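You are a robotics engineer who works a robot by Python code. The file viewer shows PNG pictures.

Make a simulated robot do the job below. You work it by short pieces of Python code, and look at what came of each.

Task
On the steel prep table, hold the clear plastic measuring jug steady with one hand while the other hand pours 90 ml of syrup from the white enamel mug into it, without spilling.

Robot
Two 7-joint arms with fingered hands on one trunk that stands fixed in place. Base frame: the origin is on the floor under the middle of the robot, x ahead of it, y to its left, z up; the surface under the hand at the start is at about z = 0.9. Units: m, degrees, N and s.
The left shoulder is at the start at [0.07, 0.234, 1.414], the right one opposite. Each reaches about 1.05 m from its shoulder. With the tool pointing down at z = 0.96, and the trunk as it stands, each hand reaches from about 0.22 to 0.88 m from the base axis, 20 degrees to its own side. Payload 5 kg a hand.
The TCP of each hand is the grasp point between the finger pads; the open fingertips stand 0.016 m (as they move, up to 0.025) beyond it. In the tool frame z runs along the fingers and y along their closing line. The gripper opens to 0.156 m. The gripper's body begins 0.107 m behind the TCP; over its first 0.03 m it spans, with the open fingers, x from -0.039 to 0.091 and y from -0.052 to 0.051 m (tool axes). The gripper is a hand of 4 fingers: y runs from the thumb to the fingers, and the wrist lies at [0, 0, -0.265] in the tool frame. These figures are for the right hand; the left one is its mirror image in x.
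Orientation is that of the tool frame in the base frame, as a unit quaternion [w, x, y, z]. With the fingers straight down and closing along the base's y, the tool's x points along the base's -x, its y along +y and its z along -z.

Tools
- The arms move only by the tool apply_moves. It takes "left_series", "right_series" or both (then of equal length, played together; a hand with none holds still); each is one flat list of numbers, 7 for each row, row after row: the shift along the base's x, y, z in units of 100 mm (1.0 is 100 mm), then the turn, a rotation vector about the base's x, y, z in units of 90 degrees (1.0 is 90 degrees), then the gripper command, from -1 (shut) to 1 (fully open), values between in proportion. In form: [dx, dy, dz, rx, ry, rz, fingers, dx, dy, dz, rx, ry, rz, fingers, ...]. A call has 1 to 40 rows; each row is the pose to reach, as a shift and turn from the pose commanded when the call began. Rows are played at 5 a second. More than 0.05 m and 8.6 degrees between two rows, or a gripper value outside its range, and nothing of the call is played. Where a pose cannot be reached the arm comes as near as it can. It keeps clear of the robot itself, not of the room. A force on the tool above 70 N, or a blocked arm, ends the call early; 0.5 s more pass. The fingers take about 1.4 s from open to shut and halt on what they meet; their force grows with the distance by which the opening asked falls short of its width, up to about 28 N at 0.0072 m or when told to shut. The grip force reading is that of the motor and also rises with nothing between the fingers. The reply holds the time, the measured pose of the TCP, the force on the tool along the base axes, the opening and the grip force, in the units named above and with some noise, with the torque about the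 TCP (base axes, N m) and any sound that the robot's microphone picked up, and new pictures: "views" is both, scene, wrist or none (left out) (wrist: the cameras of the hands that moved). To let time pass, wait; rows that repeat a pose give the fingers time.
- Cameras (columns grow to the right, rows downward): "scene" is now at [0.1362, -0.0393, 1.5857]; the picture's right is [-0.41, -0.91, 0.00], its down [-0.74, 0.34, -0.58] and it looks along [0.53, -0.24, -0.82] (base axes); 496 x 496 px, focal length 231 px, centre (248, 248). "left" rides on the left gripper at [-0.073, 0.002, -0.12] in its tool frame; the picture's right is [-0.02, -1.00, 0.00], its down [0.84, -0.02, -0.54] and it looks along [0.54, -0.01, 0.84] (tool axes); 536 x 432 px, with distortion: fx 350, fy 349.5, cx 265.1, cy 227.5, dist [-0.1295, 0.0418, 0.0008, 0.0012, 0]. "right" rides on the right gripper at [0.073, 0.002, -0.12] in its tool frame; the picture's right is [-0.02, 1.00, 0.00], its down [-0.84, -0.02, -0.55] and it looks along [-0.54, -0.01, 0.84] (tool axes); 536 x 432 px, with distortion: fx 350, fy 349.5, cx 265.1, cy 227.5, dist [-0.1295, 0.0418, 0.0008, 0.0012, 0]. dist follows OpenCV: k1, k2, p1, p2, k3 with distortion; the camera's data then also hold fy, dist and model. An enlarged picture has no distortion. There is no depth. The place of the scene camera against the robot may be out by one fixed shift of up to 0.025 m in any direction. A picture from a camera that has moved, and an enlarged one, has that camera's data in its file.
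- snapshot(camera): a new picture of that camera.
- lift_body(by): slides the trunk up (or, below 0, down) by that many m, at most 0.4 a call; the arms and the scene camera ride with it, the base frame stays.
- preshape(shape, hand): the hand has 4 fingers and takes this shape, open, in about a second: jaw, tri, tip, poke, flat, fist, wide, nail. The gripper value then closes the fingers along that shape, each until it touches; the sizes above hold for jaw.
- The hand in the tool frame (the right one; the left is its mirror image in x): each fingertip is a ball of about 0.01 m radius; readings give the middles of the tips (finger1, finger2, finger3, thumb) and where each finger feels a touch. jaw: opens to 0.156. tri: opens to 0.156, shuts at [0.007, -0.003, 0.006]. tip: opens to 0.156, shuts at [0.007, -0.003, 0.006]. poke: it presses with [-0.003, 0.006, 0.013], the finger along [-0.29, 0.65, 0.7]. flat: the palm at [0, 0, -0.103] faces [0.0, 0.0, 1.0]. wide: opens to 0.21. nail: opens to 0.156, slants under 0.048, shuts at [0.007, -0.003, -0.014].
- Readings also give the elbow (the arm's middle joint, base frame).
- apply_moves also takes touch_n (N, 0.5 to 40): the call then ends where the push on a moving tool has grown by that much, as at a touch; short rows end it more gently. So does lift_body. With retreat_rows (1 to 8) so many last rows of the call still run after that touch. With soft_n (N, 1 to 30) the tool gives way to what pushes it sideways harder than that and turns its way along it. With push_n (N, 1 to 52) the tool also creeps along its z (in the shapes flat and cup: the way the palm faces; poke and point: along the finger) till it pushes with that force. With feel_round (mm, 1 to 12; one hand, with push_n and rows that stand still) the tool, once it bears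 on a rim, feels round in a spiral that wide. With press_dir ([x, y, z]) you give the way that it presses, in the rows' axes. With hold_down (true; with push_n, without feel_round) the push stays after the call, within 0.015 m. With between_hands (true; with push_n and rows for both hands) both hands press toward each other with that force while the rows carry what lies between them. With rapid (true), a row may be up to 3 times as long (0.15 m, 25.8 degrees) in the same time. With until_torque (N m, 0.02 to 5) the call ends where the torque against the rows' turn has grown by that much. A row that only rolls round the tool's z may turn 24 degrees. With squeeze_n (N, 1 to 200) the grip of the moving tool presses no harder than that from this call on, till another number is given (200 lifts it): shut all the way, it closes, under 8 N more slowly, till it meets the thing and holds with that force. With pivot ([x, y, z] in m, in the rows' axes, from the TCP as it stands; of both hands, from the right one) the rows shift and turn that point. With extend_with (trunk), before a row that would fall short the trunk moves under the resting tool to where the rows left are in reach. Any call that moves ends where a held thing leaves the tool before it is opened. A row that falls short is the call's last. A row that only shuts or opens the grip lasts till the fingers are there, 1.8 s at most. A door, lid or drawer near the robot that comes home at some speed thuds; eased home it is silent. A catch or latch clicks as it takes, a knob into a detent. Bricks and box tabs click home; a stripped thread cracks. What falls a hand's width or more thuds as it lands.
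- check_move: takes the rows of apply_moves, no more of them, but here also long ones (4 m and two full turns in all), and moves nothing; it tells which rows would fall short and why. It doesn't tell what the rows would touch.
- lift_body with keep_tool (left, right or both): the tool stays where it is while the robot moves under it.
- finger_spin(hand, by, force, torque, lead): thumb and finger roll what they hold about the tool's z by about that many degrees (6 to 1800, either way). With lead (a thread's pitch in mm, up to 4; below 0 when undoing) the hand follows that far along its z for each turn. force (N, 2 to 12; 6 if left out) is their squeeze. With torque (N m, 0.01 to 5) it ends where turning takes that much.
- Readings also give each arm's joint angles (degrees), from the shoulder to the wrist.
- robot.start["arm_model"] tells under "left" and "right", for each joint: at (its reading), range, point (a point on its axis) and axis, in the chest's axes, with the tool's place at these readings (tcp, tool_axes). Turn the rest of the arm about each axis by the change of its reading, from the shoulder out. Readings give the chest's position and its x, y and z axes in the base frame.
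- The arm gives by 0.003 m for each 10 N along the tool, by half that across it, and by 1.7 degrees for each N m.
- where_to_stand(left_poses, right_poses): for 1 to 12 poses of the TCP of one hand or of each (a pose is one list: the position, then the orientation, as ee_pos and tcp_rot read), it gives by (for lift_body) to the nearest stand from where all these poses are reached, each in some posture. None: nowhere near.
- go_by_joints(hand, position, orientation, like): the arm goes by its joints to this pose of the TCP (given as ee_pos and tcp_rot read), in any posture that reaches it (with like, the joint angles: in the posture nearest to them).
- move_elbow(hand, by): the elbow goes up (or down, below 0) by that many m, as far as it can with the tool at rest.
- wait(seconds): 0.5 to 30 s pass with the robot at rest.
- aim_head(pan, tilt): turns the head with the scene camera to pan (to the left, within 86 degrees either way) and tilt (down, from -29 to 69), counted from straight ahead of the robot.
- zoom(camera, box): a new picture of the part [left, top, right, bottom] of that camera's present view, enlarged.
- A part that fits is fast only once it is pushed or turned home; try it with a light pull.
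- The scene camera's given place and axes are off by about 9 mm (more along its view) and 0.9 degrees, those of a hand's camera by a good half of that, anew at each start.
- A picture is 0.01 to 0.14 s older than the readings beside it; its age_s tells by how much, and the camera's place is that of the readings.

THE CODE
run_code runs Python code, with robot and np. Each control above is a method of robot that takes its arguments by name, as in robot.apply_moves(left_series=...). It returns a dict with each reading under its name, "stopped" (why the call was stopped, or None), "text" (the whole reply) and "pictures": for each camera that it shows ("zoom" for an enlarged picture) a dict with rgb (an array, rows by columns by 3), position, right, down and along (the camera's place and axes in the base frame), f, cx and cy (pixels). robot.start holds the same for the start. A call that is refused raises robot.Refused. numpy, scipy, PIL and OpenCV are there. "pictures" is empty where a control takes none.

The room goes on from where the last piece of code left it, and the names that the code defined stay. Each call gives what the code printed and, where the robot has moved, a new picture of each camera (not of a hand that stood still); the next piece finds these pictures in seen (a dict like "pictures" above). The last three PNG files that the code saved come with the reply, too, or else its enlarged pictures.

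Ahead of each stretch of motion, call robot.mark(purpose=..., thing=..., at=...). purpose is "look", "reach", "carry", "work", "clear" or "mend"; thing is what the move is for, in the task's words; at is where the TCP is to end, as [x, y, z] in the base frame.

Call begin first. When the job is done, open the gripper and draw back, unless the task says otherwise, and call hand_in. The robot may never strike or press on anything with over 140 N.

Request:
begin()

```text
The code runs in /workdir/runs/start0.
time_s: 0.0
left_ee_pos: [0.5794, 0.0639, 1.3188]
left_tcp_rot: [0.0, 0.0, 1.0, 0.0]
left_ft_force: [0.3, 0.6, 0.8]
left_wrist_torque: [0.01, -0.01, -0.03]
left_finger_gap: 0.1557
left_gripper_force: 0.1
left_shape: jaw
left_fingertips: [[-0.0213, 0.0881, 0.0059], [0.0221, 0.0876, 0.0069], [0.022, -0.0874, 0.0066], [-0.0222, -0.0874, 0.006]]
left_joint angles: [96.0, 35.4, -76.0, 88.3, -85.4, 107.5, -35.8]
left_elbow: [0.3728, 0.4127, 1.452]
right_ee_pos: [0.5543, -0.3171, 1.278]
right_tcp_rot: [0.0, 0.001, 1.0, 0.0]
right_ft_force: [-0.4, -0.2, -0.1]
right_wrist_torque: [0.0, 0.02, -0.03]
right_finger_gap: 0.1562
right_gripper_force: 0.1
right_shape: jaw
right_fingertips: [[0.0222, 0.0872, 0.006], [-0.0213, 0.0872, 0.0072], [-0.0216, -0.0862, 0.0061], [0.0211, -0.0869, 0.0066]]
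right_joint angles: [-20.3, 128.7, 18.0, 101.3, -55.4, 77.4, 110.6]
right_elbow: [0.1796, -0.5031, 1.6167]
trunk travel left (down, up): [-0.8, 0.14]
chest position: [0.0006, -0.0007, 1.415]
chest axes: [[1.0, -0.0004, -0.0002], [0.0004, 1.0, 0.0001], [0.0002, -0.0001, 1.0]]
head pan, tilt: [-24.4, 54.6]
at 0 s; pictures: scene, right, left
```

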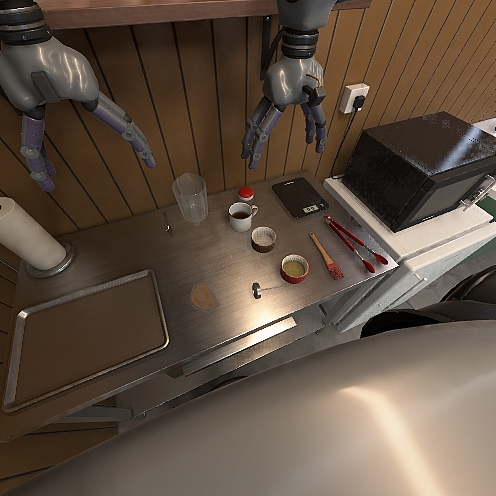

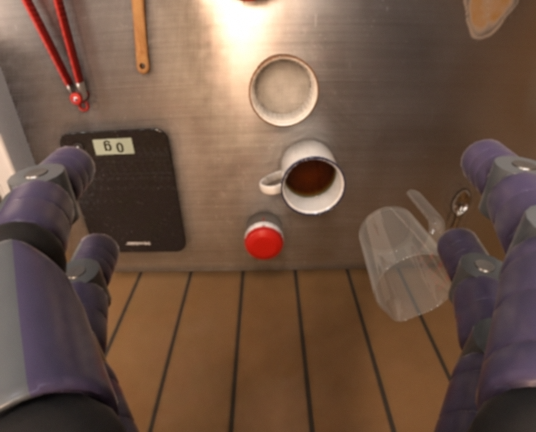

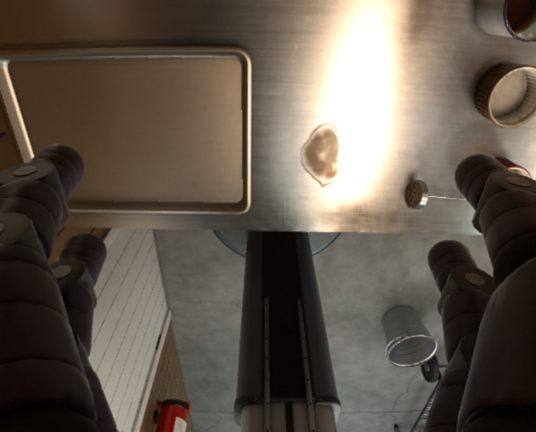

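```python
import numpy as np, cv2
from PIL import Image
st=robot.start
print(st.keys())
for k,p in st['pictures'].items():
    print(k,{a:b for a,b in p.items() if a!='rgb'})
print(st['arm_model'])
z1=robot.zoom(camera='scene',box=[160,160,285,285])
z2=robot.zoom(camera='right',box=[340,160,500,330])
z3=robot.zoom(camera='right',box=[235,120,365,270])
for i,z in enumerate([z1,z2,z3]):
    p=z['pictures']['zoom']; print({a:b for a,b in p.items() if a!='rgb'}, p['rgb'].shape)
```

```text
dict_keys(['stopped', 'text', 'time_s', 'left_ee_pos', 'left_tcp_rot', 'left_ft_force', 'left_wrist_torque', 'left_finger_gap', 'left_gripper_force', 'left_shape', 'left_fingertips', 'left_joint angles', 'left_elbow', 'right_ee_pos', 'right_tcp_rot', 'right_ft_force', 'right_wrist_torque', 'right_finger_gap', 'right_gripper_force', 'right_shape', 'right_fingertips', 'right_joint angles', 'right_elbow', 'trunk travel left (down, up)', 'chest position', 'chest axes', 'head pan, tilt', 'pictures', 'arm_model'])
scene {'position': array([ 0.1362, -0.0393,  1.5857]), 'right': array([-0.4137, -0.9104,  0.    ]), 'down': array([-0.7421,  0.3373, -0.5793]), 'along': array([ 0.5274, -0.2397, -0.8151]), 'f': 231.2, 'cx': 248.0, 'cy': 248.0, 'age_s': 0.05}
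right {'position': array([ 0.4805, -0.3161,  1.399 ]), 'right': array([0.0258, 0.9997, 0.002 ]), 'down': array([ 0.8387, -0.0227,  0.5441]), 'along': array([ 0.544 , -0.0124, -0.839 ]), 'f': 350.0, 'cx': 265.1, 'cy': 227.5, 'fy': 349.5, 'dist': array([-0.1295,  0.0418,  0.0008,  0.0012,  0.    ]), 'model': 'radial', 'age_s': 0.049}
left {'position': array([0.6521, 0.0644, 1.4381]), 'right': array([ 2.270e-02, -9.997e-01, -3.000e-04]), 'down': array([-0.838 , -0.0192,  0.5453]), 'along': array([-0.5452, -0.0121, -0.8382]), 'f': 350.0, 'cx': 265.1, 'cy': 227.5, 'fy': 349.5, 'dist': array([-0.1295,  0.0418,  0.0008,  0.0012,  0.    ]), 'model': 'radial', 'age_s': 0.023}
{'left': {'at': [95.98, 35.42, -76.02, 88.3, -85.43, 107.53, -35.85], 'range': [[-66.0, 170.0], [-23.0, 147.0], [-147.0, 147.0], [2.0, 144.0], [-164.0, 164.0], [-115.0, 115.0], [-172.0, 172.0]], 'point': [[0.0698, 0.1571, 0.0001], [0.0698, 0.2337, 0.0001], [0.1552, 0.2948, 0.009], [0.3721, 0.4115, 0.0397], [0.4736, 0.3267, 0.083], [0.579, 0.0648, 0.1696], [0.579, 0.0648, 0.1146]], 'axis': [[0.0, -1.0, 0.0001], [-0.1043, 0.0001, 0.9945], [-0.8104, -0.5796, -0.0849], [0.2405, -0.197, -0.9505], [-0.558, 0.7731, -0.3014], [0.8108, 0.5853, 0.0], [-0.0001, 0.0002, 1.0]], 'slides': [False, False, False, False, False, False, False], 'tcp': [0.579, 0.0648, -0.095], 'tool_axes': [[-1.0, 0.0004, -0.0001], [0.0004, 1.0, -0.0002], [0.0001, -0.0002, -1.0]]}, 'right': {'at': [-20.27, 128.7, 17.96, 101.32, -55.4, 77.44, 110.62], 'range': [[-66.0, 170.0], [-23.0, 147.0], [-147.0, 147.0], [2.0, 144.0], [-164.0, 164.0], [-115.0, 115.0], [-172.0, 172.0]], 'point': [[0.0698, -0.1568, 0.0001], [0.0698, -0.2334, 0.0001], [0.0926, -0.3157, 0.062], [0.1779, -0.5014, 0.2028], [0.3148, -0.479, 0.1917], [0.5537, -0.3171, 0.1294], [0.5538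, -0.3171, 0.0744]], 'axis': [[0.0, -1.0, 0.0001], [-0.9381, 0.0, 0.3463], [0.2165, -0.7804, 0.5866], [-0.0322, 0.5948, 0.8032], [0.9143, 0.3422, -0.2168], [-0.3506, 0.9365, -0.0005], [0.0009, -0.0002, -1.0]], 'slides': [False, False, False, False, False, False, False], 'tcp': [0.5539, -0.3172, -0.1352], 'tool_axes': [[-1.0, 0.0016, -0.0009], [0.0016, 1.0, -0.0002], [0.0009, -0.0002, -1.0]]}}
{'position': array([ 0.1362, -0.0393,  1.5857]), 'right': array([-0.4137, -0.9104,  0.    ]), 'down': array([-0.7421,  0.3373, -0.5793]), 'along': array([ 0.5274, -0.2397, -0.8151]), 'f': 917.3, 'cx': 349.2, 'cy': 349.2, 'age_s': 0.05} (496, 496, 3)
{'position': array([ 0.4805, -0.3161,  1.399 ]), 'right': array([0.0258, 0.9997, 0.002 ]), 'down': array([ 0.8387, -0.0227,  0.5441]), 'along': array([ 0.544 , -0.0124, -0.839 ]), 'f': 839.1, 'cx': -121.9, 'cy': 172.2, 'age_s': 0.049} (434, 536, 3)
{'position': array([ 0.4805, -0.3161,  1.399 ]), 'right': array([0.0258, 0.9997, 0.002 ]), 'down': array([ 0.8387, -0.0227,  0.5441]), 'along': array([ 0.544 , -0.0124, -0.839 ]), 'f': 991.5, 'cx': 166.5, 'cy': 312.0, 'age_s': 0.049} (434, 536, 3)
at 0 s; pictures: 002_zoom.png, 003_zoom.png, 004_zoom.png
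```

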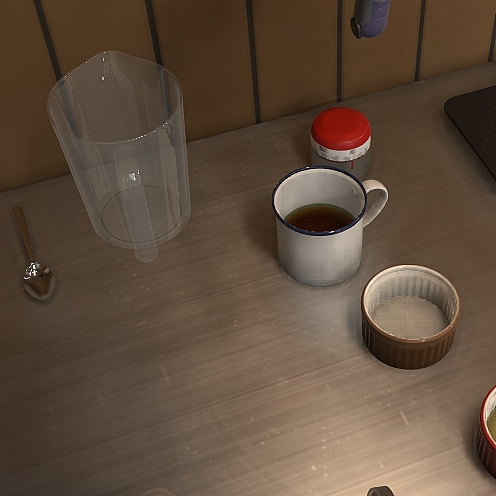

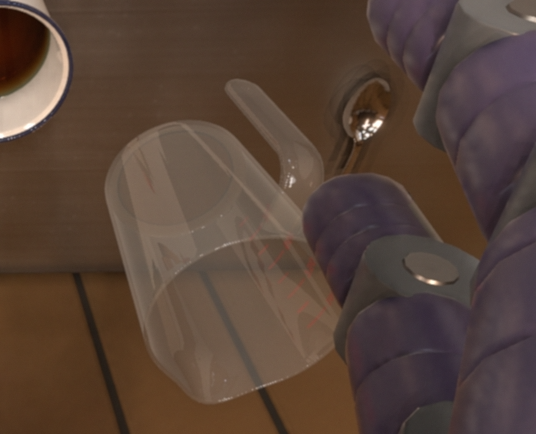

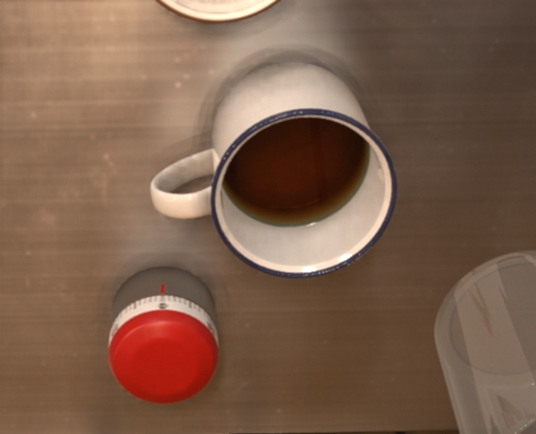

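```python
Z={}
def zoom(cam,box,name):
    p=robot.zoom(camera=cam,box=box)['pictures']['zoom']; Z[name]=p
    im=Image.fromarray(p['rgb']); im=im.resize((im.width*2,im.height*2),Image.LANCZOS); im.save(name+'.png'); return p
zoom('scene',[165,165,229,229],'sj')
zoom('scene',[220,190,268,238],'sm')
zoom('right',[350,180,480,330],'rj')
for k in Z: print(k,{a:b for a,b in Z[k].items() if a in('f','cx','cy')},Z[k]['rgb'].shape)
```

```text
sj {'f': 1791.6, 'cx': 643.2, 'cy': 643.2} (496, 496, 3)
sm {'f': 2388.8, 'cx': 289.3, 'cy': 599.3} (496, 496, 3)
rj {'f': 959.2, 'cx': -160.1, 'cy': 137.0} (434, 536, 3)
at 0 s; pictures: sj.png, sm.png, rj.png
```

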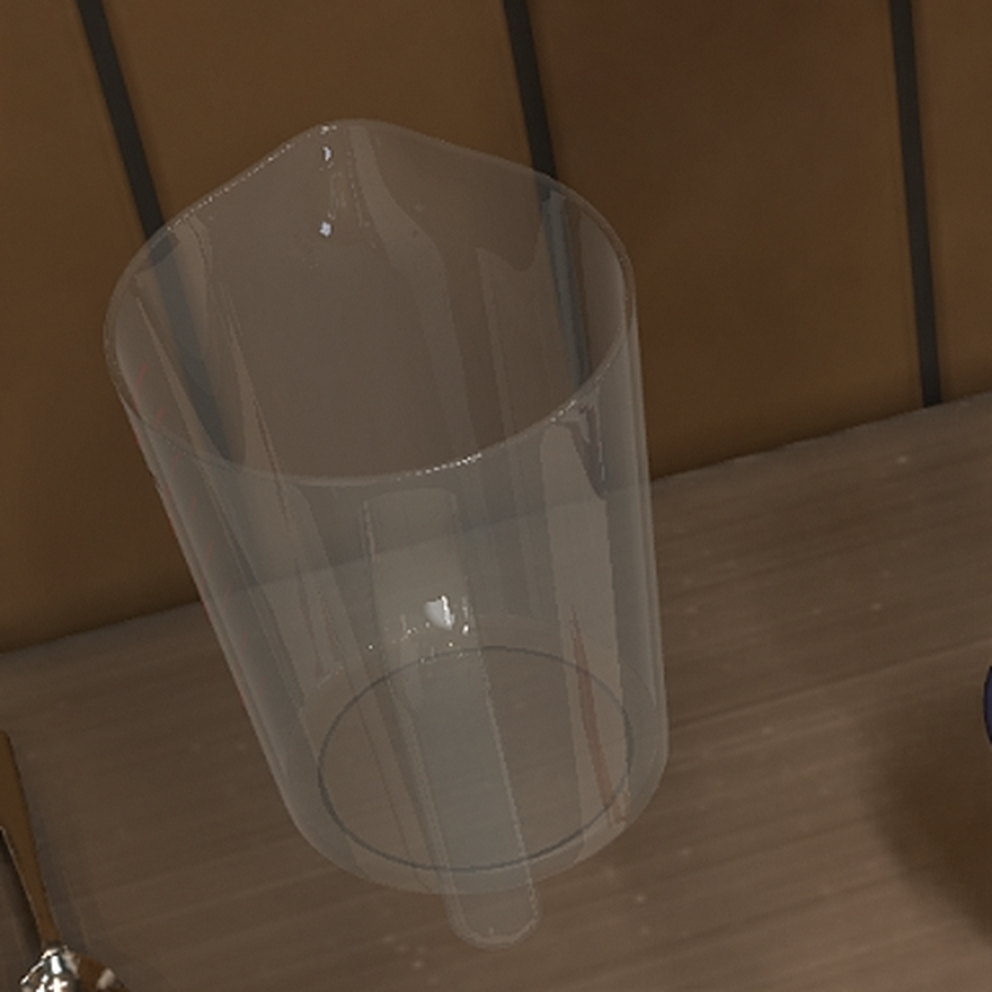

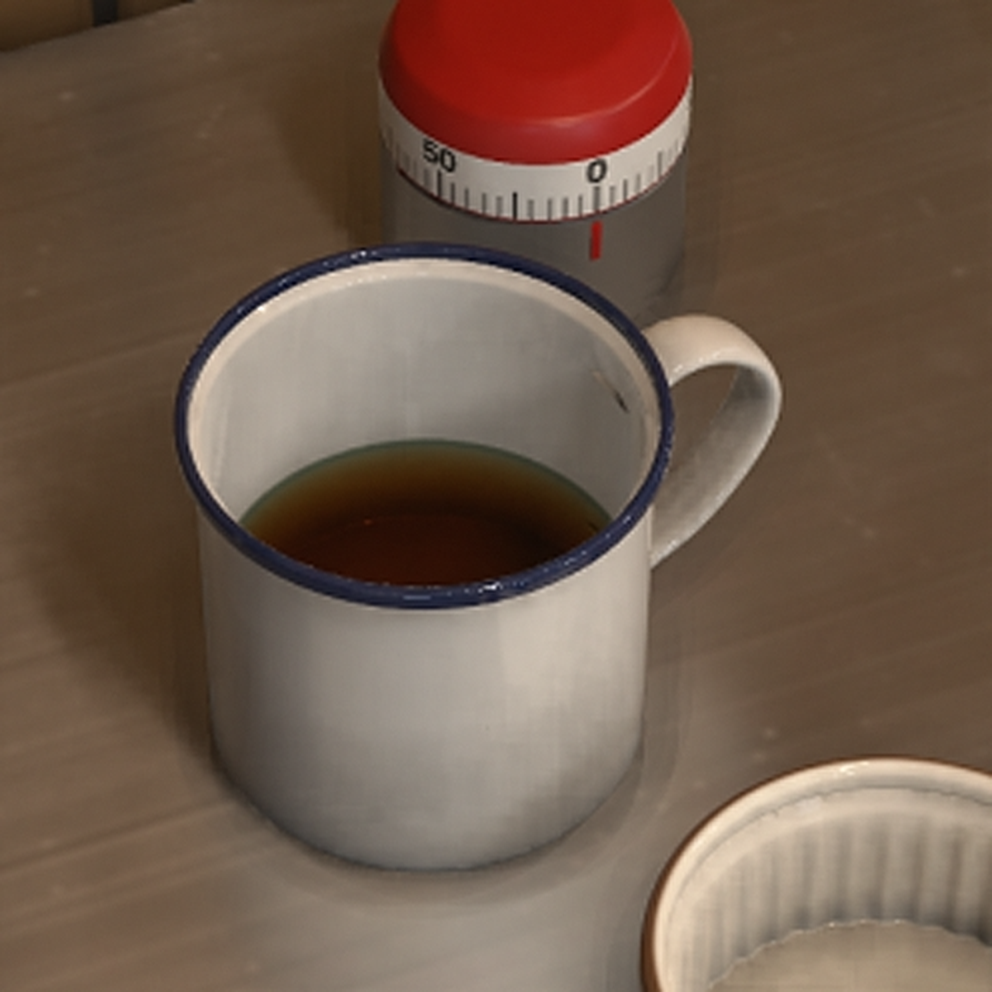

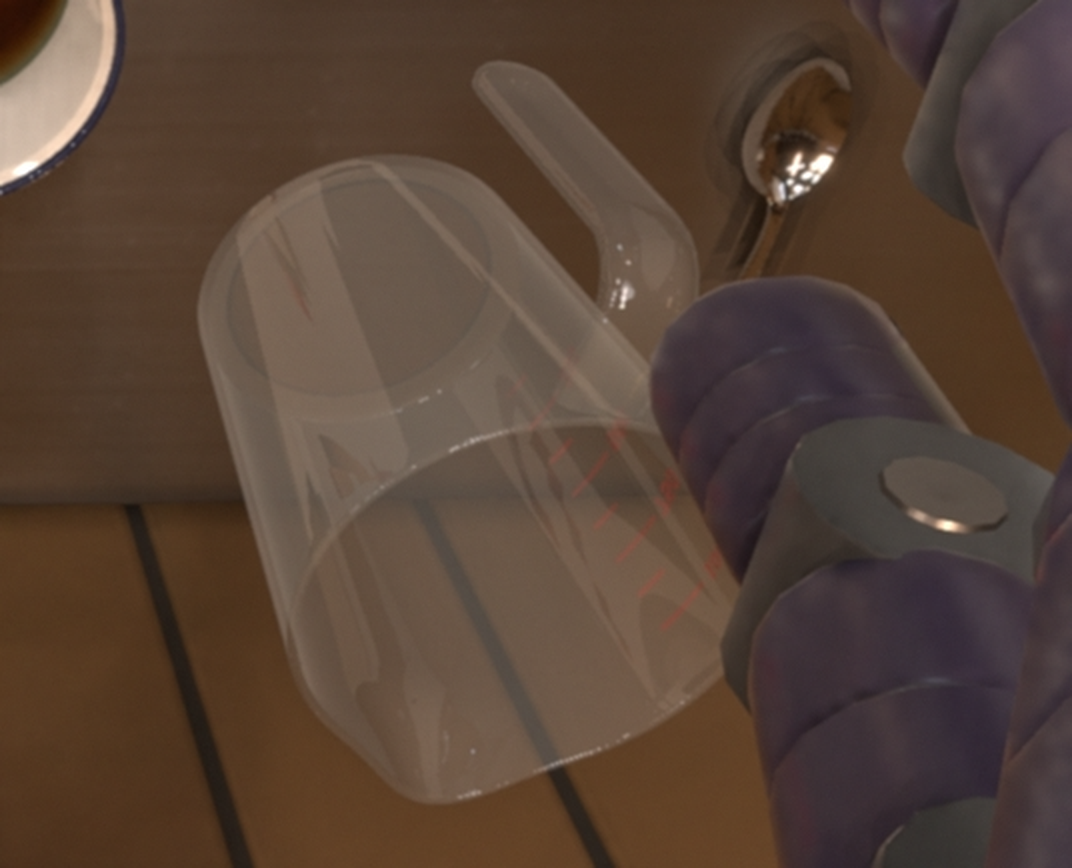

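```python
from scipy.optimize import least_squares
from scipy.spatial.transform import Rotation as R
def proj(p,P):
    P=np.atleast_2d(P); d=P-p['position']
    x=d@p['right']/(d@p['along']); y=d@p['down']/(d@p['along'])
    if 'dist' in p:
        k1,k2,p1,p2,k3=p['dist']; r2=x*x+y*y; s=1+k1*r2+k2*r2*r2
        x,y=x*s+2*p1*x*y+p2*(r2+2*x*x), y*s+p1*(r2+2*y*y)+2*p2*x*y
    return np.c_[p['f']*x+p['cx'],p.get('fy',p['f'])*y+p['cy']]
def ray(p,uv):
    uv=np.atleast_2d(np.array(uv,float))
    if 'dist' in p:
        K=np.array([[p['f'],0,p['cx']],[0,p.get('fy',p['f']),p['cy']],[0,0,1]])
        xy=cv2.undistortPoints(uv[:,None,:],K,np.array(p['dist']))[:,0,:]
    else: xy=(uv-[p['cx'],p['cy']])/p['f']
    d=xy[:,:1]*p['right']+xy[:,1:]*p['down']+p['along']
    return d/np.linalg.norm(d,axis=1,keepdims=True)
def onz(p,uv,z):
    d=ray(p,uv); return p['position']+d*((z-p['position'][2])/d[:,2:3])
def tri(obs):
    A=np.zeros((3,3));b=np.zeros(3)
    for p,uv in obs:
        d=ray(p,uv)[0]; M=np.eye(3)-np.outer(d,d); A+=M; b+=M@p['position']
    X=np.linalg.solve(A,b); return X,[np.round(proj(p,X)[0]-uv,1) for p,uv in obs]
def circ(P):
    A=np.c_[2*P[:,:2],np.ones(len(P))]; s=np.linalg.lstsq(A,(P[:,:2]**2).sum(1),rcond=None)[0]
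    r=np.sqrt(s[2]+s[0]**2+s[1]**2); return s[:2],r,np.std(np.linalg.norm(P[:,:2]-s[:2],axis=1))
rm=zoom('right',[245,125,355,225],'rm')
def blue(p):
    a=p['rgb'].astype(int); m=(a[...,2]>a[...,0]+3)&(a[...,2]>a[...,1]+5)&(a.sum(2)<330)
    v,u=np.nonzero(m); return np.c_[u,v]+0.0
for z in [0.96,0.97,0.98,0.99,1.0]:
    print(z,[circ(onz(Z[k],blue(Z[k]),z)) for k in ('sm','rm')])
```

```text
0.96 [(array([ 0.71102692, -0.26972393]), np.float64(0.044002641696404915), np.float64(0.0010158882649356615)), (array([ 0.69979006, -0.25390546]), np.float64(0.04437779546098521), np.float64(0.0005091834970476647))]
0.97 [(array([ 0.70183998, -0.26604127]), np.float64(0.04329938707443934), np.float64(0.0009996522370479266)), (array([ 0.69479484, -0.2553222 ]), np.float64(0.04336691173749794), np.float64(0.0004975847841308603))]
0.98 [(array([ 0.69265304, -0.26235861]), np.float64(0.04259613245246188), np.float64(0.0009834162091601944)), (array([ 0.68979962, -0.25673893]), np.float64(0.04235602801400049), np.float64(0.0004859860712140606))]
0.99 [(array([ 0.6834661 , -0.25867595]), np.float64(0.04189287783050111), np.float64(0.0009671801812724582)), (array([ 0.6848044 , -0.25815566]), np.float64(0.04134514429052737), np.float64(0.00047438735829725503))]
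1.0 [(array([ 0.67427915, -0.2549933 ]), np.float64(0.04118962320853681), np.float64(0.0009509441533847196)), (array([ 0.67980919, -0.25957239]), np.float64(0.04033426056703895), np.float64(0.000462788645380452))]
at 0 s; pictures: rm.png
```

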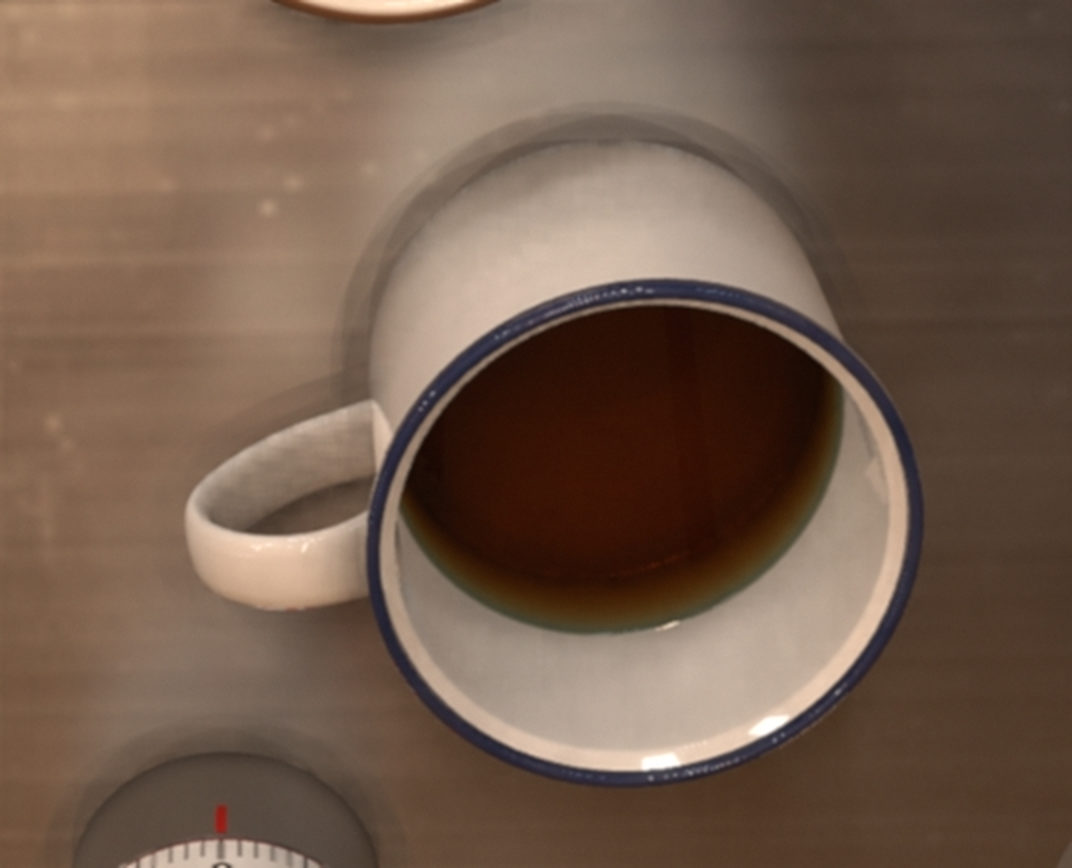

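```python
S=st['pictures']['scene'];RC=st['pictures']['right'];LC=st['pictures']['left']
def h(uv): return (np.array(uv,float)+0.5)/2-0.5
sj=Z['sj'];rj=Z['rj'];sm=Z['sm'];rm=Z['rm']
# jug rim
rim_s=h([(105,335),(115,385),(150,430),(200,460),(260,478),(330,484),(400,477),(470,459),(540,428),(590,388),(625,335),(635,290),(622,240),(590,203),(125,275),(150,242)])
rim_r=h([(297,610),(310,560),(345,512),(400,472),(460,443),(520,427),(580,421),(640,424),(296,660),(310,700),(700,692),(660,722)])
for z in [1.02,1.03,1.04,1.05,1.06,1.07]:
    print(z,circ(onz(sj,rim_s,z)),circ(onz(rj,rim_r,z)))
b_s=h([(319,780),(335,725),(380,680),(440,652),(490,646),(560,660),(610,692),(633,745),(615,800),(560,845),(490,868),(430,868),(370,850),(335,820)])
b_r=h([(228,305),(245,245),(300,198),(380,180),(445,197),(485,245),(487,295),(455,348),(400,385),(340,396),(275,380),(240,345)])
for z in [0.89,0.90,0.91,0.92]:
    print(z,circ(onz(sj,b_s,z)),circ(onz(rj,b_r,z)))
print('spout',tri([(sj,h((345,120))),(rj,h((432,802)))]))
print('handle end',tri([(sj,h((495,935))),(rj,h((505,75)))]))
print('handle bend',tri([(sj,h((425,630))),(rj,h((650,245)))]))
zoom('scene',[180,225,330,325],'s1')
zoom('scene',[230,0,400,130],'s2')
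zoom('left',[280,0,536,230],'l1')
```

```text
1.02 (array([ 0.85663111, -0.12490859]), np.float64(0.06263318343789422), np.float64(0.0003931538888128652)) (array([ 0.83752901, -0.09887271]), np.float64(0.0627702628797798), np.float64(0.00075836550142532))
1.03 (array([ 0.84389589, -0.12339527]), np.float64(0.06152600324630838), np.float64(0.0003862040233574549)) (array([ 0.82810872, -0.1046043 ]), np.float64(0.06111405541593434), np.float64(0.0007383558575882494))
1.04 (array([ 0.83116068, -0.12188195]), np.float64(0.06041882305472642), np.float64(0.0003792541579020315)) (array([ 0.81868842, -0.11033589]), np.float64(0.05945784795208538), np.float64(0.00071834621375115))
1.05 (array([ 0.81842546, -0.12036863]), np.float64(0.05931164286314509), np.float64(0.00037230429244662416)) (array([ 0.80926813, -0.11606748]), np.float64(0.057801640488243954), np.float64(0.0006983365699140868))
1.06 (array([ 0.80569025, -0.11885531]), np.float64(0.05820446267155782), np.float64(0.0003653544269912071)) (array([ 0.79984784, -0.12179907]), np.float64(0.05614543302439148), np.float64(0.0006783269260770094))
1.07 (array([ 0.79295503, -0.11734199]), np.float64(0.05709728247997361), np.float64(0.0003584045615357982)) (array([ 0.79042755, -0.12753067]), np.float64(0.05448922556054415), np.float64(0.0006583172822399288))
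0.89 (array([ 0.83350052, -0.11917235]), np.float64(0.041063305981839375), np.float64(0.00044296038569849967)) (array([ 0.82283308, -0.10812727]), np.float64(0.041292457193066304), np.float64(0.0008600243288916141))
0.9 (array([ 0.82347752, -0.11802426]), np.float64(0.04047306153765621), np.float64(0.00043659326789343436)) (array([ 0.81610748, -0.11221318]), np.float64(0.04048121048987161), np.float64(0.0008431279766540677))
0.91 (array([ 0.81345451, -0.11687618]), np.float64(0.03988281709348184), np.float64(0.0004302261500883361)) (array([ 0.80938188, -0.11629909]), np.float64(0.03966996378667189), np.float64(0.0008262316244165281))
0.92 (array([ 0.8034315 , -0.11572809]), np.float64(0.039292572649282896), np.float64(0.00042385903228329177)) (array([ 0.80265628, -0.12038499]), np.float64(0.03885871708345143), np.float64(0.0008093352721789365))
spout (array([ 0.86845137, -0.13177723,  1.06094018]), [array([2.2, 3.6]), array([1.3, 3.6])])
handle end (array([ 0.72081637, -0.10075448,  0.94263156]), [array([2.8, 2.5]), array([1.7, 2.8])])
handle bend (array([ 0.71524124, -0.10418638,  1.04174863]), [array([7.9, 8.5]), array([5.6, 9.5])])
at 0 s; pictures: s1.png, s2.png, l1.png
```

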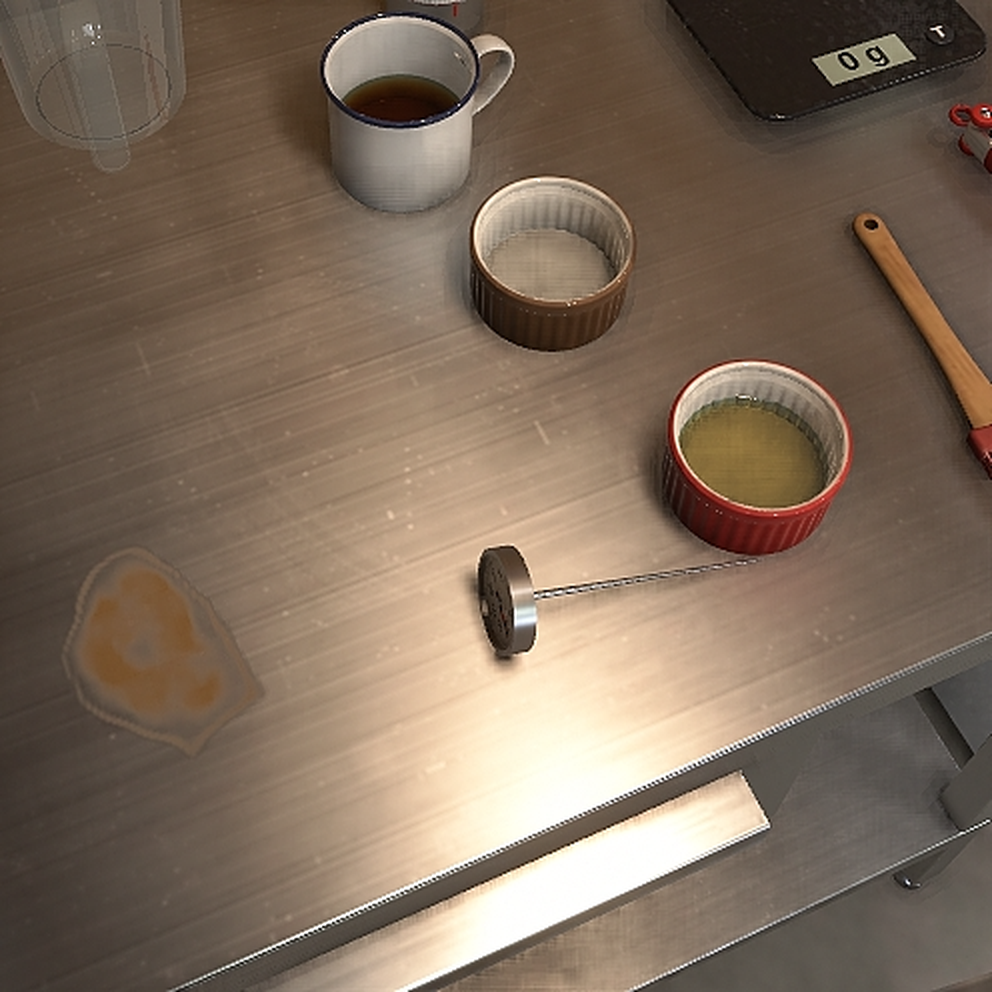

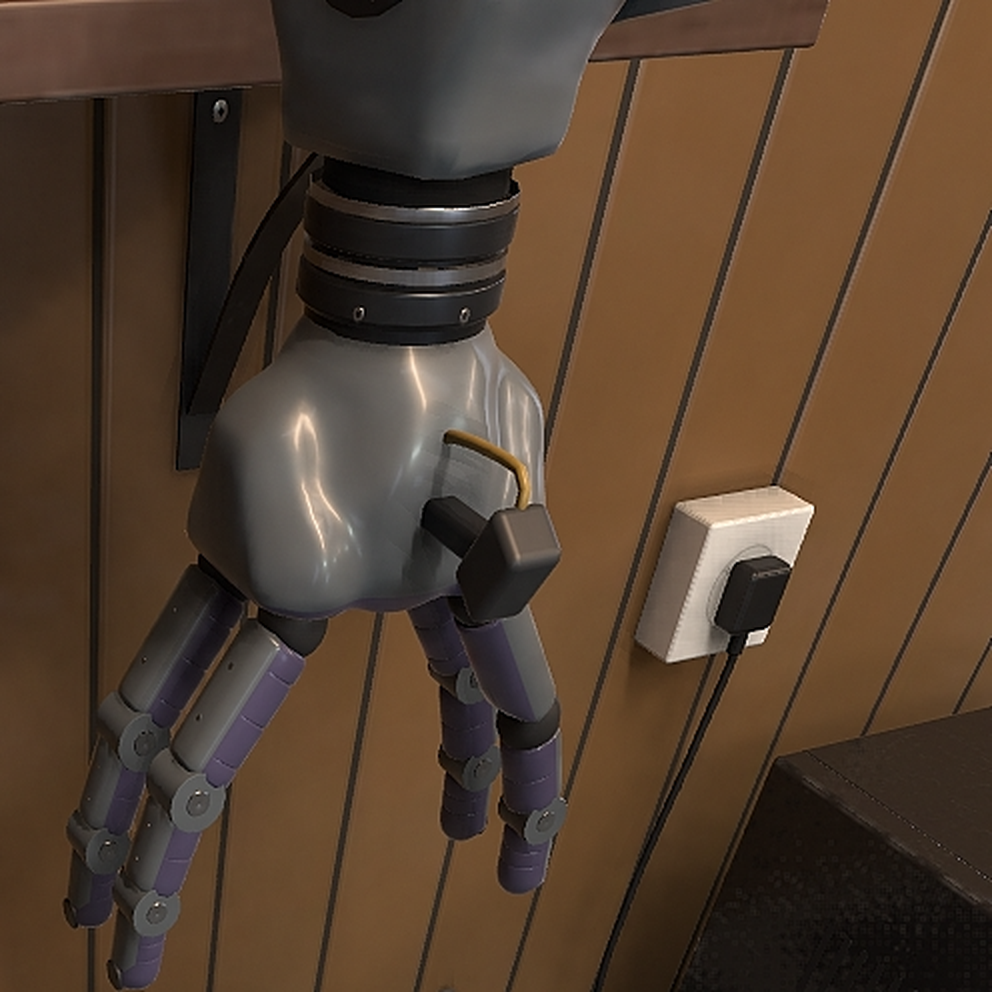

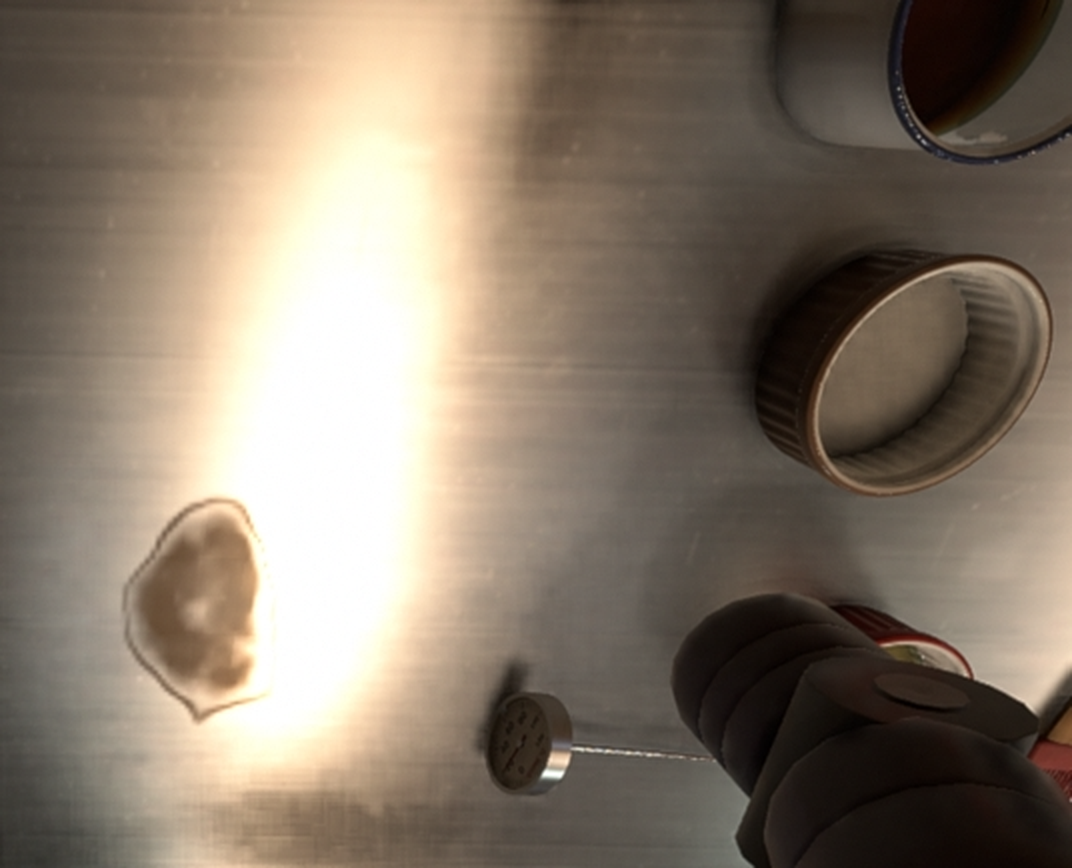

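```python
s1=Z['s1'];l1=Z['l1'];s2=Z['s2']
print('stain tip',tri([(s1,h((195,754))),(l1,h((198,719)))]))
print('stain ctr',tri([(s1,h((140,650))),(l1,h((196,607)))]))
print('ramekin',tri([(s1,h((554,240))),(l1,h((928,373))),(RC,(284,90))]))
print('brush hole',tri([(s1,h((870,224))),(RC,(142.5,66))]))
print('timer top',tri([(S,(246,191)),(RC,(264,243))]))
print('scale 0g',tri([(s1,h((862,60))),(RC,(113,146))]))
print('mug handle',tri([(sm,h((775,385))),(rm,h((190,530)))]))
for z in (0.9,0.91):
    print('wall',z,onz(RC,[(130,272),(250,270),(350,268)],z).round(3),onz(sj,h([(0,657),(990,392)]),z).round(3))
    print('front',onz(s1,h([(180,990),(990,635)]),z).round(3), onz(LC,[(150,228),(400,232)],z).round(3))
    print('red ramekin',onz(s1,h([(760,435)]),z+0.045).round(3))
    print('spoon',onz(S,[(168,227),(164,212)],z).round(3))
    print('towel',onz(S,[(50,258)],z).round(3),'tray',onz(S,[(155,268),(170,345)],z).round(3))
# mug base arcs
mb_s=h([(213,750),(235,795),(280,832),(340,858),(420,869),(500,860),(570,830),(620,785),(640,745)])
mb_r=h([(372,340),(385,275),(420,220),(480,175),(545,148),(610,140),(680,148),(745,180),(795,235)])
for z in [0.895,0.90,0.905,0.91,0.915]:
    print('base',z,circ(onz(sm,mb_s,z)),circ(onz(rm,mb_r,z)))
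lv_s=h([(240,520),(270,488),(320,459),(380,443),(440,439),(500,447),(560,472),(605,510)])
lv_r=h([(402,515),(425,558),(470,597),(530,623),(600,633),(680,622),(750,587),(805,532),(836,465),(844,400)])
for z in [0.935,0.94,0.945,0.95,0.955]:
    print('lev',z,circ(onz(sm,lv_s,z)),circ(onz(rm,lv_r,z)))
def onx(p,uv,x):
    d=ray(p,uv); return p['position']+d*((x-p['position'][0])/d[:,0:1])
for x in (0.7,0.75,0.8,0.95):
    print('shelf',x,onx(s2,h([(0,100),(815,45),(215,95),(195,468)]),x).round(3))
```

```text
stain tip (array([ 0.39777052, -0.03456773,  0.92000654]), [array([ 1.1, -0.8]), array([-1.2,  0.2])])
stain ctr (array([ 0.45452245, -0.02727477,  0.92087707]), [array([ 0.9, -0.6]), array([-1.1,  0.2])])
ramekin (array([ 0.56789143, -0.29432551,  0.9532171 ]), [array([-0.9,  1. ]), array([ 2.7, -0.7]), array([-0. , -0.4])])
brush hole (array([ 0.53710422, -0.4820075 ,  0.90680649]), [array([-1.7, -0.1]), array([-1.3, -0.7])])
timer top (array([ 0.78159298, -0.32442346,  0.97745126]), [array([0.1, 0.1]), array([0.2, 0.3])])
scale 0g (array([ 0.64521136, -0.54647817,  0.91192348]), [array([-1.4, -0. ]), array([-1.2, -0.5])])
mug handle (array([ 0.69187022, -0.3291508 ,  0.96287995]), [array([-4.6, -2.9]), array([-4.1, -4.6])])
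wall 0.9 [[ 0.898 -0.582  0.9  ]
 [ 0.897 -0.354  0.9  ]
 [ 0.898 -0.168  0.9  ]] [[ 0.911 -0.012  0.9  ]
 [ 0.9   -0.293  0.9  ]]
front [[ 0.312  0.005  0.9  ]
 [ 0.303 -0.399  0.9  ]] [[ 0.296  0.271  0.9  ]
 [ 0.298 -0.197  0.9  ]]
red ramekin [[ 0.425 -0.336  0.945]]
spoon [[ 0.8    0.001  0.9  ]
 [ 0.887 -0.003  0.9  ]]
towel [[0.83  0.413 0.9  ]] tray [[0.635 0.084 0.9  ]
 [0.367 0.096 0.9  ]]
wall 0.91 [[ 0.889 -0.577  0.91 ]
 [ 0.889 -0.353  0.91 ]
 [ 0.89  -0.171  0.91 ]] [[ 0.9   -0.013  0.91 ]
 [ 0.889 -0.29   0.91 ]]
front [[ 0.309  0.005  0.91 ]
 [ 0.301 -0.394  0.91 ]] [[ 0.303  0.267  0.91 ]
 [ 0.304 -0.193  0.91 ]]
red ramekin [[ 0.42  -0.332  0.955]]
spoon [[ 0.79   0.     0.91 ]
 [ 0.876 -0.003  0.91 ]]
towel [[0.819 0.407 0.91 ]] tray [[0.628 0.082 0.91 ]
 [0.363 0.094 0.91 ]]
base 0.895 (array([ 0.70258165, -0.26458642]), np.float64(0.04276052267508044), np.float64(0.0002591884121552957)) (array([ 0.69461686, -0.25532232]), np.float64(0.0412072467504999), np.float64(0.0003816872486680871))
base 0.9 (array([ 0.6984816 , -0.26295557]), np.float64(0.04245097784610283), np.float64(0.00025731213872142713)) (array([ 0.69249269, -0.25592527]), np.float64(0.04079844469939546), np.float64(0.0003779006688202033))
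base 0.905 (array([ 0.69438154, -0.26132471]), np.float64(0.042141433017125), np.float64(0.00025543586528755925)) (array([ 0.69036851, -0.25652823]), np.float64(0.04038964264829349), np.float64(0.0003741140889723305))
base 0.91 (array([ 0.69028149, -0.25969385]), np.float64(0.04183188818813269), np.float64(0.00025355959185368817)) (array([ 0.68824434, -0.25713118]), np.float64(0.03998084059719683), np.float64(0.00037032750912444886))
base 0.915 (array([ 0.68618143, -0.258063  ]), np.float64(0.041522343359168344), np.float64(0.0002516833184198234)) (array([ 0.68612016, -0.25773413]), np.float64(0.03957203854611406), np.float64(0.0003665409292765011))
lev 0.935 (array([ 0.69341419, -0.26131807]), np.float64(0.03923562717383589), np.float64(0.00014552244568579798)) (array([ 0.69074437, -0.25624288]), np.float64(0.038818897346440714), np.float64(0.00024653105223374606))
lev 0.94 (array([ 0.68913254, -0.25961207]), np.float64(0.038934139336328805), np.float64(0.00014440424647201461)) (array([ 0.6884788 , -0.25688789]), np.float64(0.03840059026296426), np.float64(0.00024387446761919376))
lev 0.945 (array([ 0.68485089, -0.25790608]), np.float64(0.038632651498800845), np.float64(0.0001432860472582129)) (array([ 0.68621324, -0.2575329 ]), np.float64(0.03798228317949165), np.float64(0.00024121788300459406))
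lev 0.95 (array([ 0.68056923, -0.25620009]), np.float64(0.03833116366130401), np.float64(0.00014216784804436638)) (array([ 0.68394768, -0.25817791]), np.float64(0.03756397609601635), np.float64(0.00023856129838999206))
lev 0.955 (array([ 0.67628758, -0.25449409]), np.float64(0.03802967582378979), np.float64(0.00014104964883055598)) (array([ 0.68168211, -0.25882293]), np.float64(0.03714566901253081), np.float64(0.000235904713775429))
shelf 0.7 [[ 0.7   -0.258  1.483]
 [ 0.7   -0.597  1.475]
 [ 0.7   -0.336  1.479]
 [ 0.7   -0.335  1.372]]
shelf 0.75 [[ 0.75  -0.278  1.474]
 [ 0.75  -0.646  1.465]
 [ 0.75  -0.362  1.47 ]
 [ 0.75  -0.361  1.353]]
shelf 0.8 [[ 0.8   -0.297  1.465]
 [ 0.8   -0.696  1.455]
 [ 0.8   -0.389  1.46 ]
 [ 0.8   -0.388  1.334]]
shelf 0.95 [[ 0.95  -0.355  1.438]
 [ 0.95  -0.844  1.426]
 [ 0.95  -0.468  1.432]
 [ 0.95  -0.466  1.277]]
at 0 s; pictures: none, as the robot has not moved
```

```python
zoom('right',[405,225,470,300],'rk')
zoom('right',[225,40,345,140],'rr')
zoom('scene',[228,178,266,216],'stm')
for k in ('rk','rr','stm'): print(k,{a:b for a,b in Z[k].items() if a in('f','cx','cy')},Z[k]['rgb'].shape)
JC=np.array([0.805,-0.118])
def onplane(p,uv,P0,n):
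    d=ray(p,uv); t=((P0-p['position'])@n)/(d@n); return p['position']+d*t[:,None]
az=np.radians(170); e=np.array([np.cos(az),np.sin(az),0]); n=np.array([-e[1],e[0],0])
P=onplane(rj,h([(505,72),(560,135),(620,195),(650,235),(655,280),(645,330),(625,390)]),np.r_[JC,1],n)
print(np.c_[(P-np.r_[JC,0])@e,P[:,2]].round(3))
def oncone(p,uv,c,r0,z0,k,far=True):
    out=[]
    for d in ray(p,uv):
        o=p['position']; a=d[0]**2+d[1]**2-(k*d[2])**2; q=o[:2]-c; rr=r0+k*(o[2]-z0)
        b=2*(q@d[:2]-rr*k*d[2]); cc=q@q-rr*rr; D=b*b-4*a*cc
        ts=sorted([(-b-np.sqrt(max(D,0)))/(2*a),(-b+np.sqrt(max(D,0)))/(2*a)]); X=o+d*ts[1 if far else 0]
        out.append([np.degrees(np.arctan2(X[1]-c[1],X[0]-c[0])),X[2]])
    return np.array(out)
print(oncone(rj,h([(533,428),(552,462),(575,495),(597,527),(620,560),(642,594),(665,628),(700,592),(570,443)]),np.array([0.8035,-0.12]),0.0565,1.057,0.07).round(3))
```

```text
rk {'f': 1929.8, 'cx': -716.4, 'cy': 14.9} (434, 536, 3)
rr {'f': 1408.4, 'cx': 184.5, 'cy': 789.7} (434, 536, 3)
stm {'f': 3017.5, 'cx': 261.1, 'cy': 913.7} (496, 496, 3)
[[0.089 0.944]
 [0.09  0.98 ]
 [0.092 1.014]
 [0.092 1.031]
 [0.085 1.04 ]
 [0.075 1.044]
 [0.061 1.048]]
[[61.387  0.957]
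 [60.286  0.971]
 [60.529  0.985]
 [60.668  0.998]
 [60.879  1.011]
 [60.674  1.024]
 [60.715  1.036]
 [75.16   1.037]
 [69.152  0.971]]
at 0 s; pictures: rk.png, rr.png, stm.png
```

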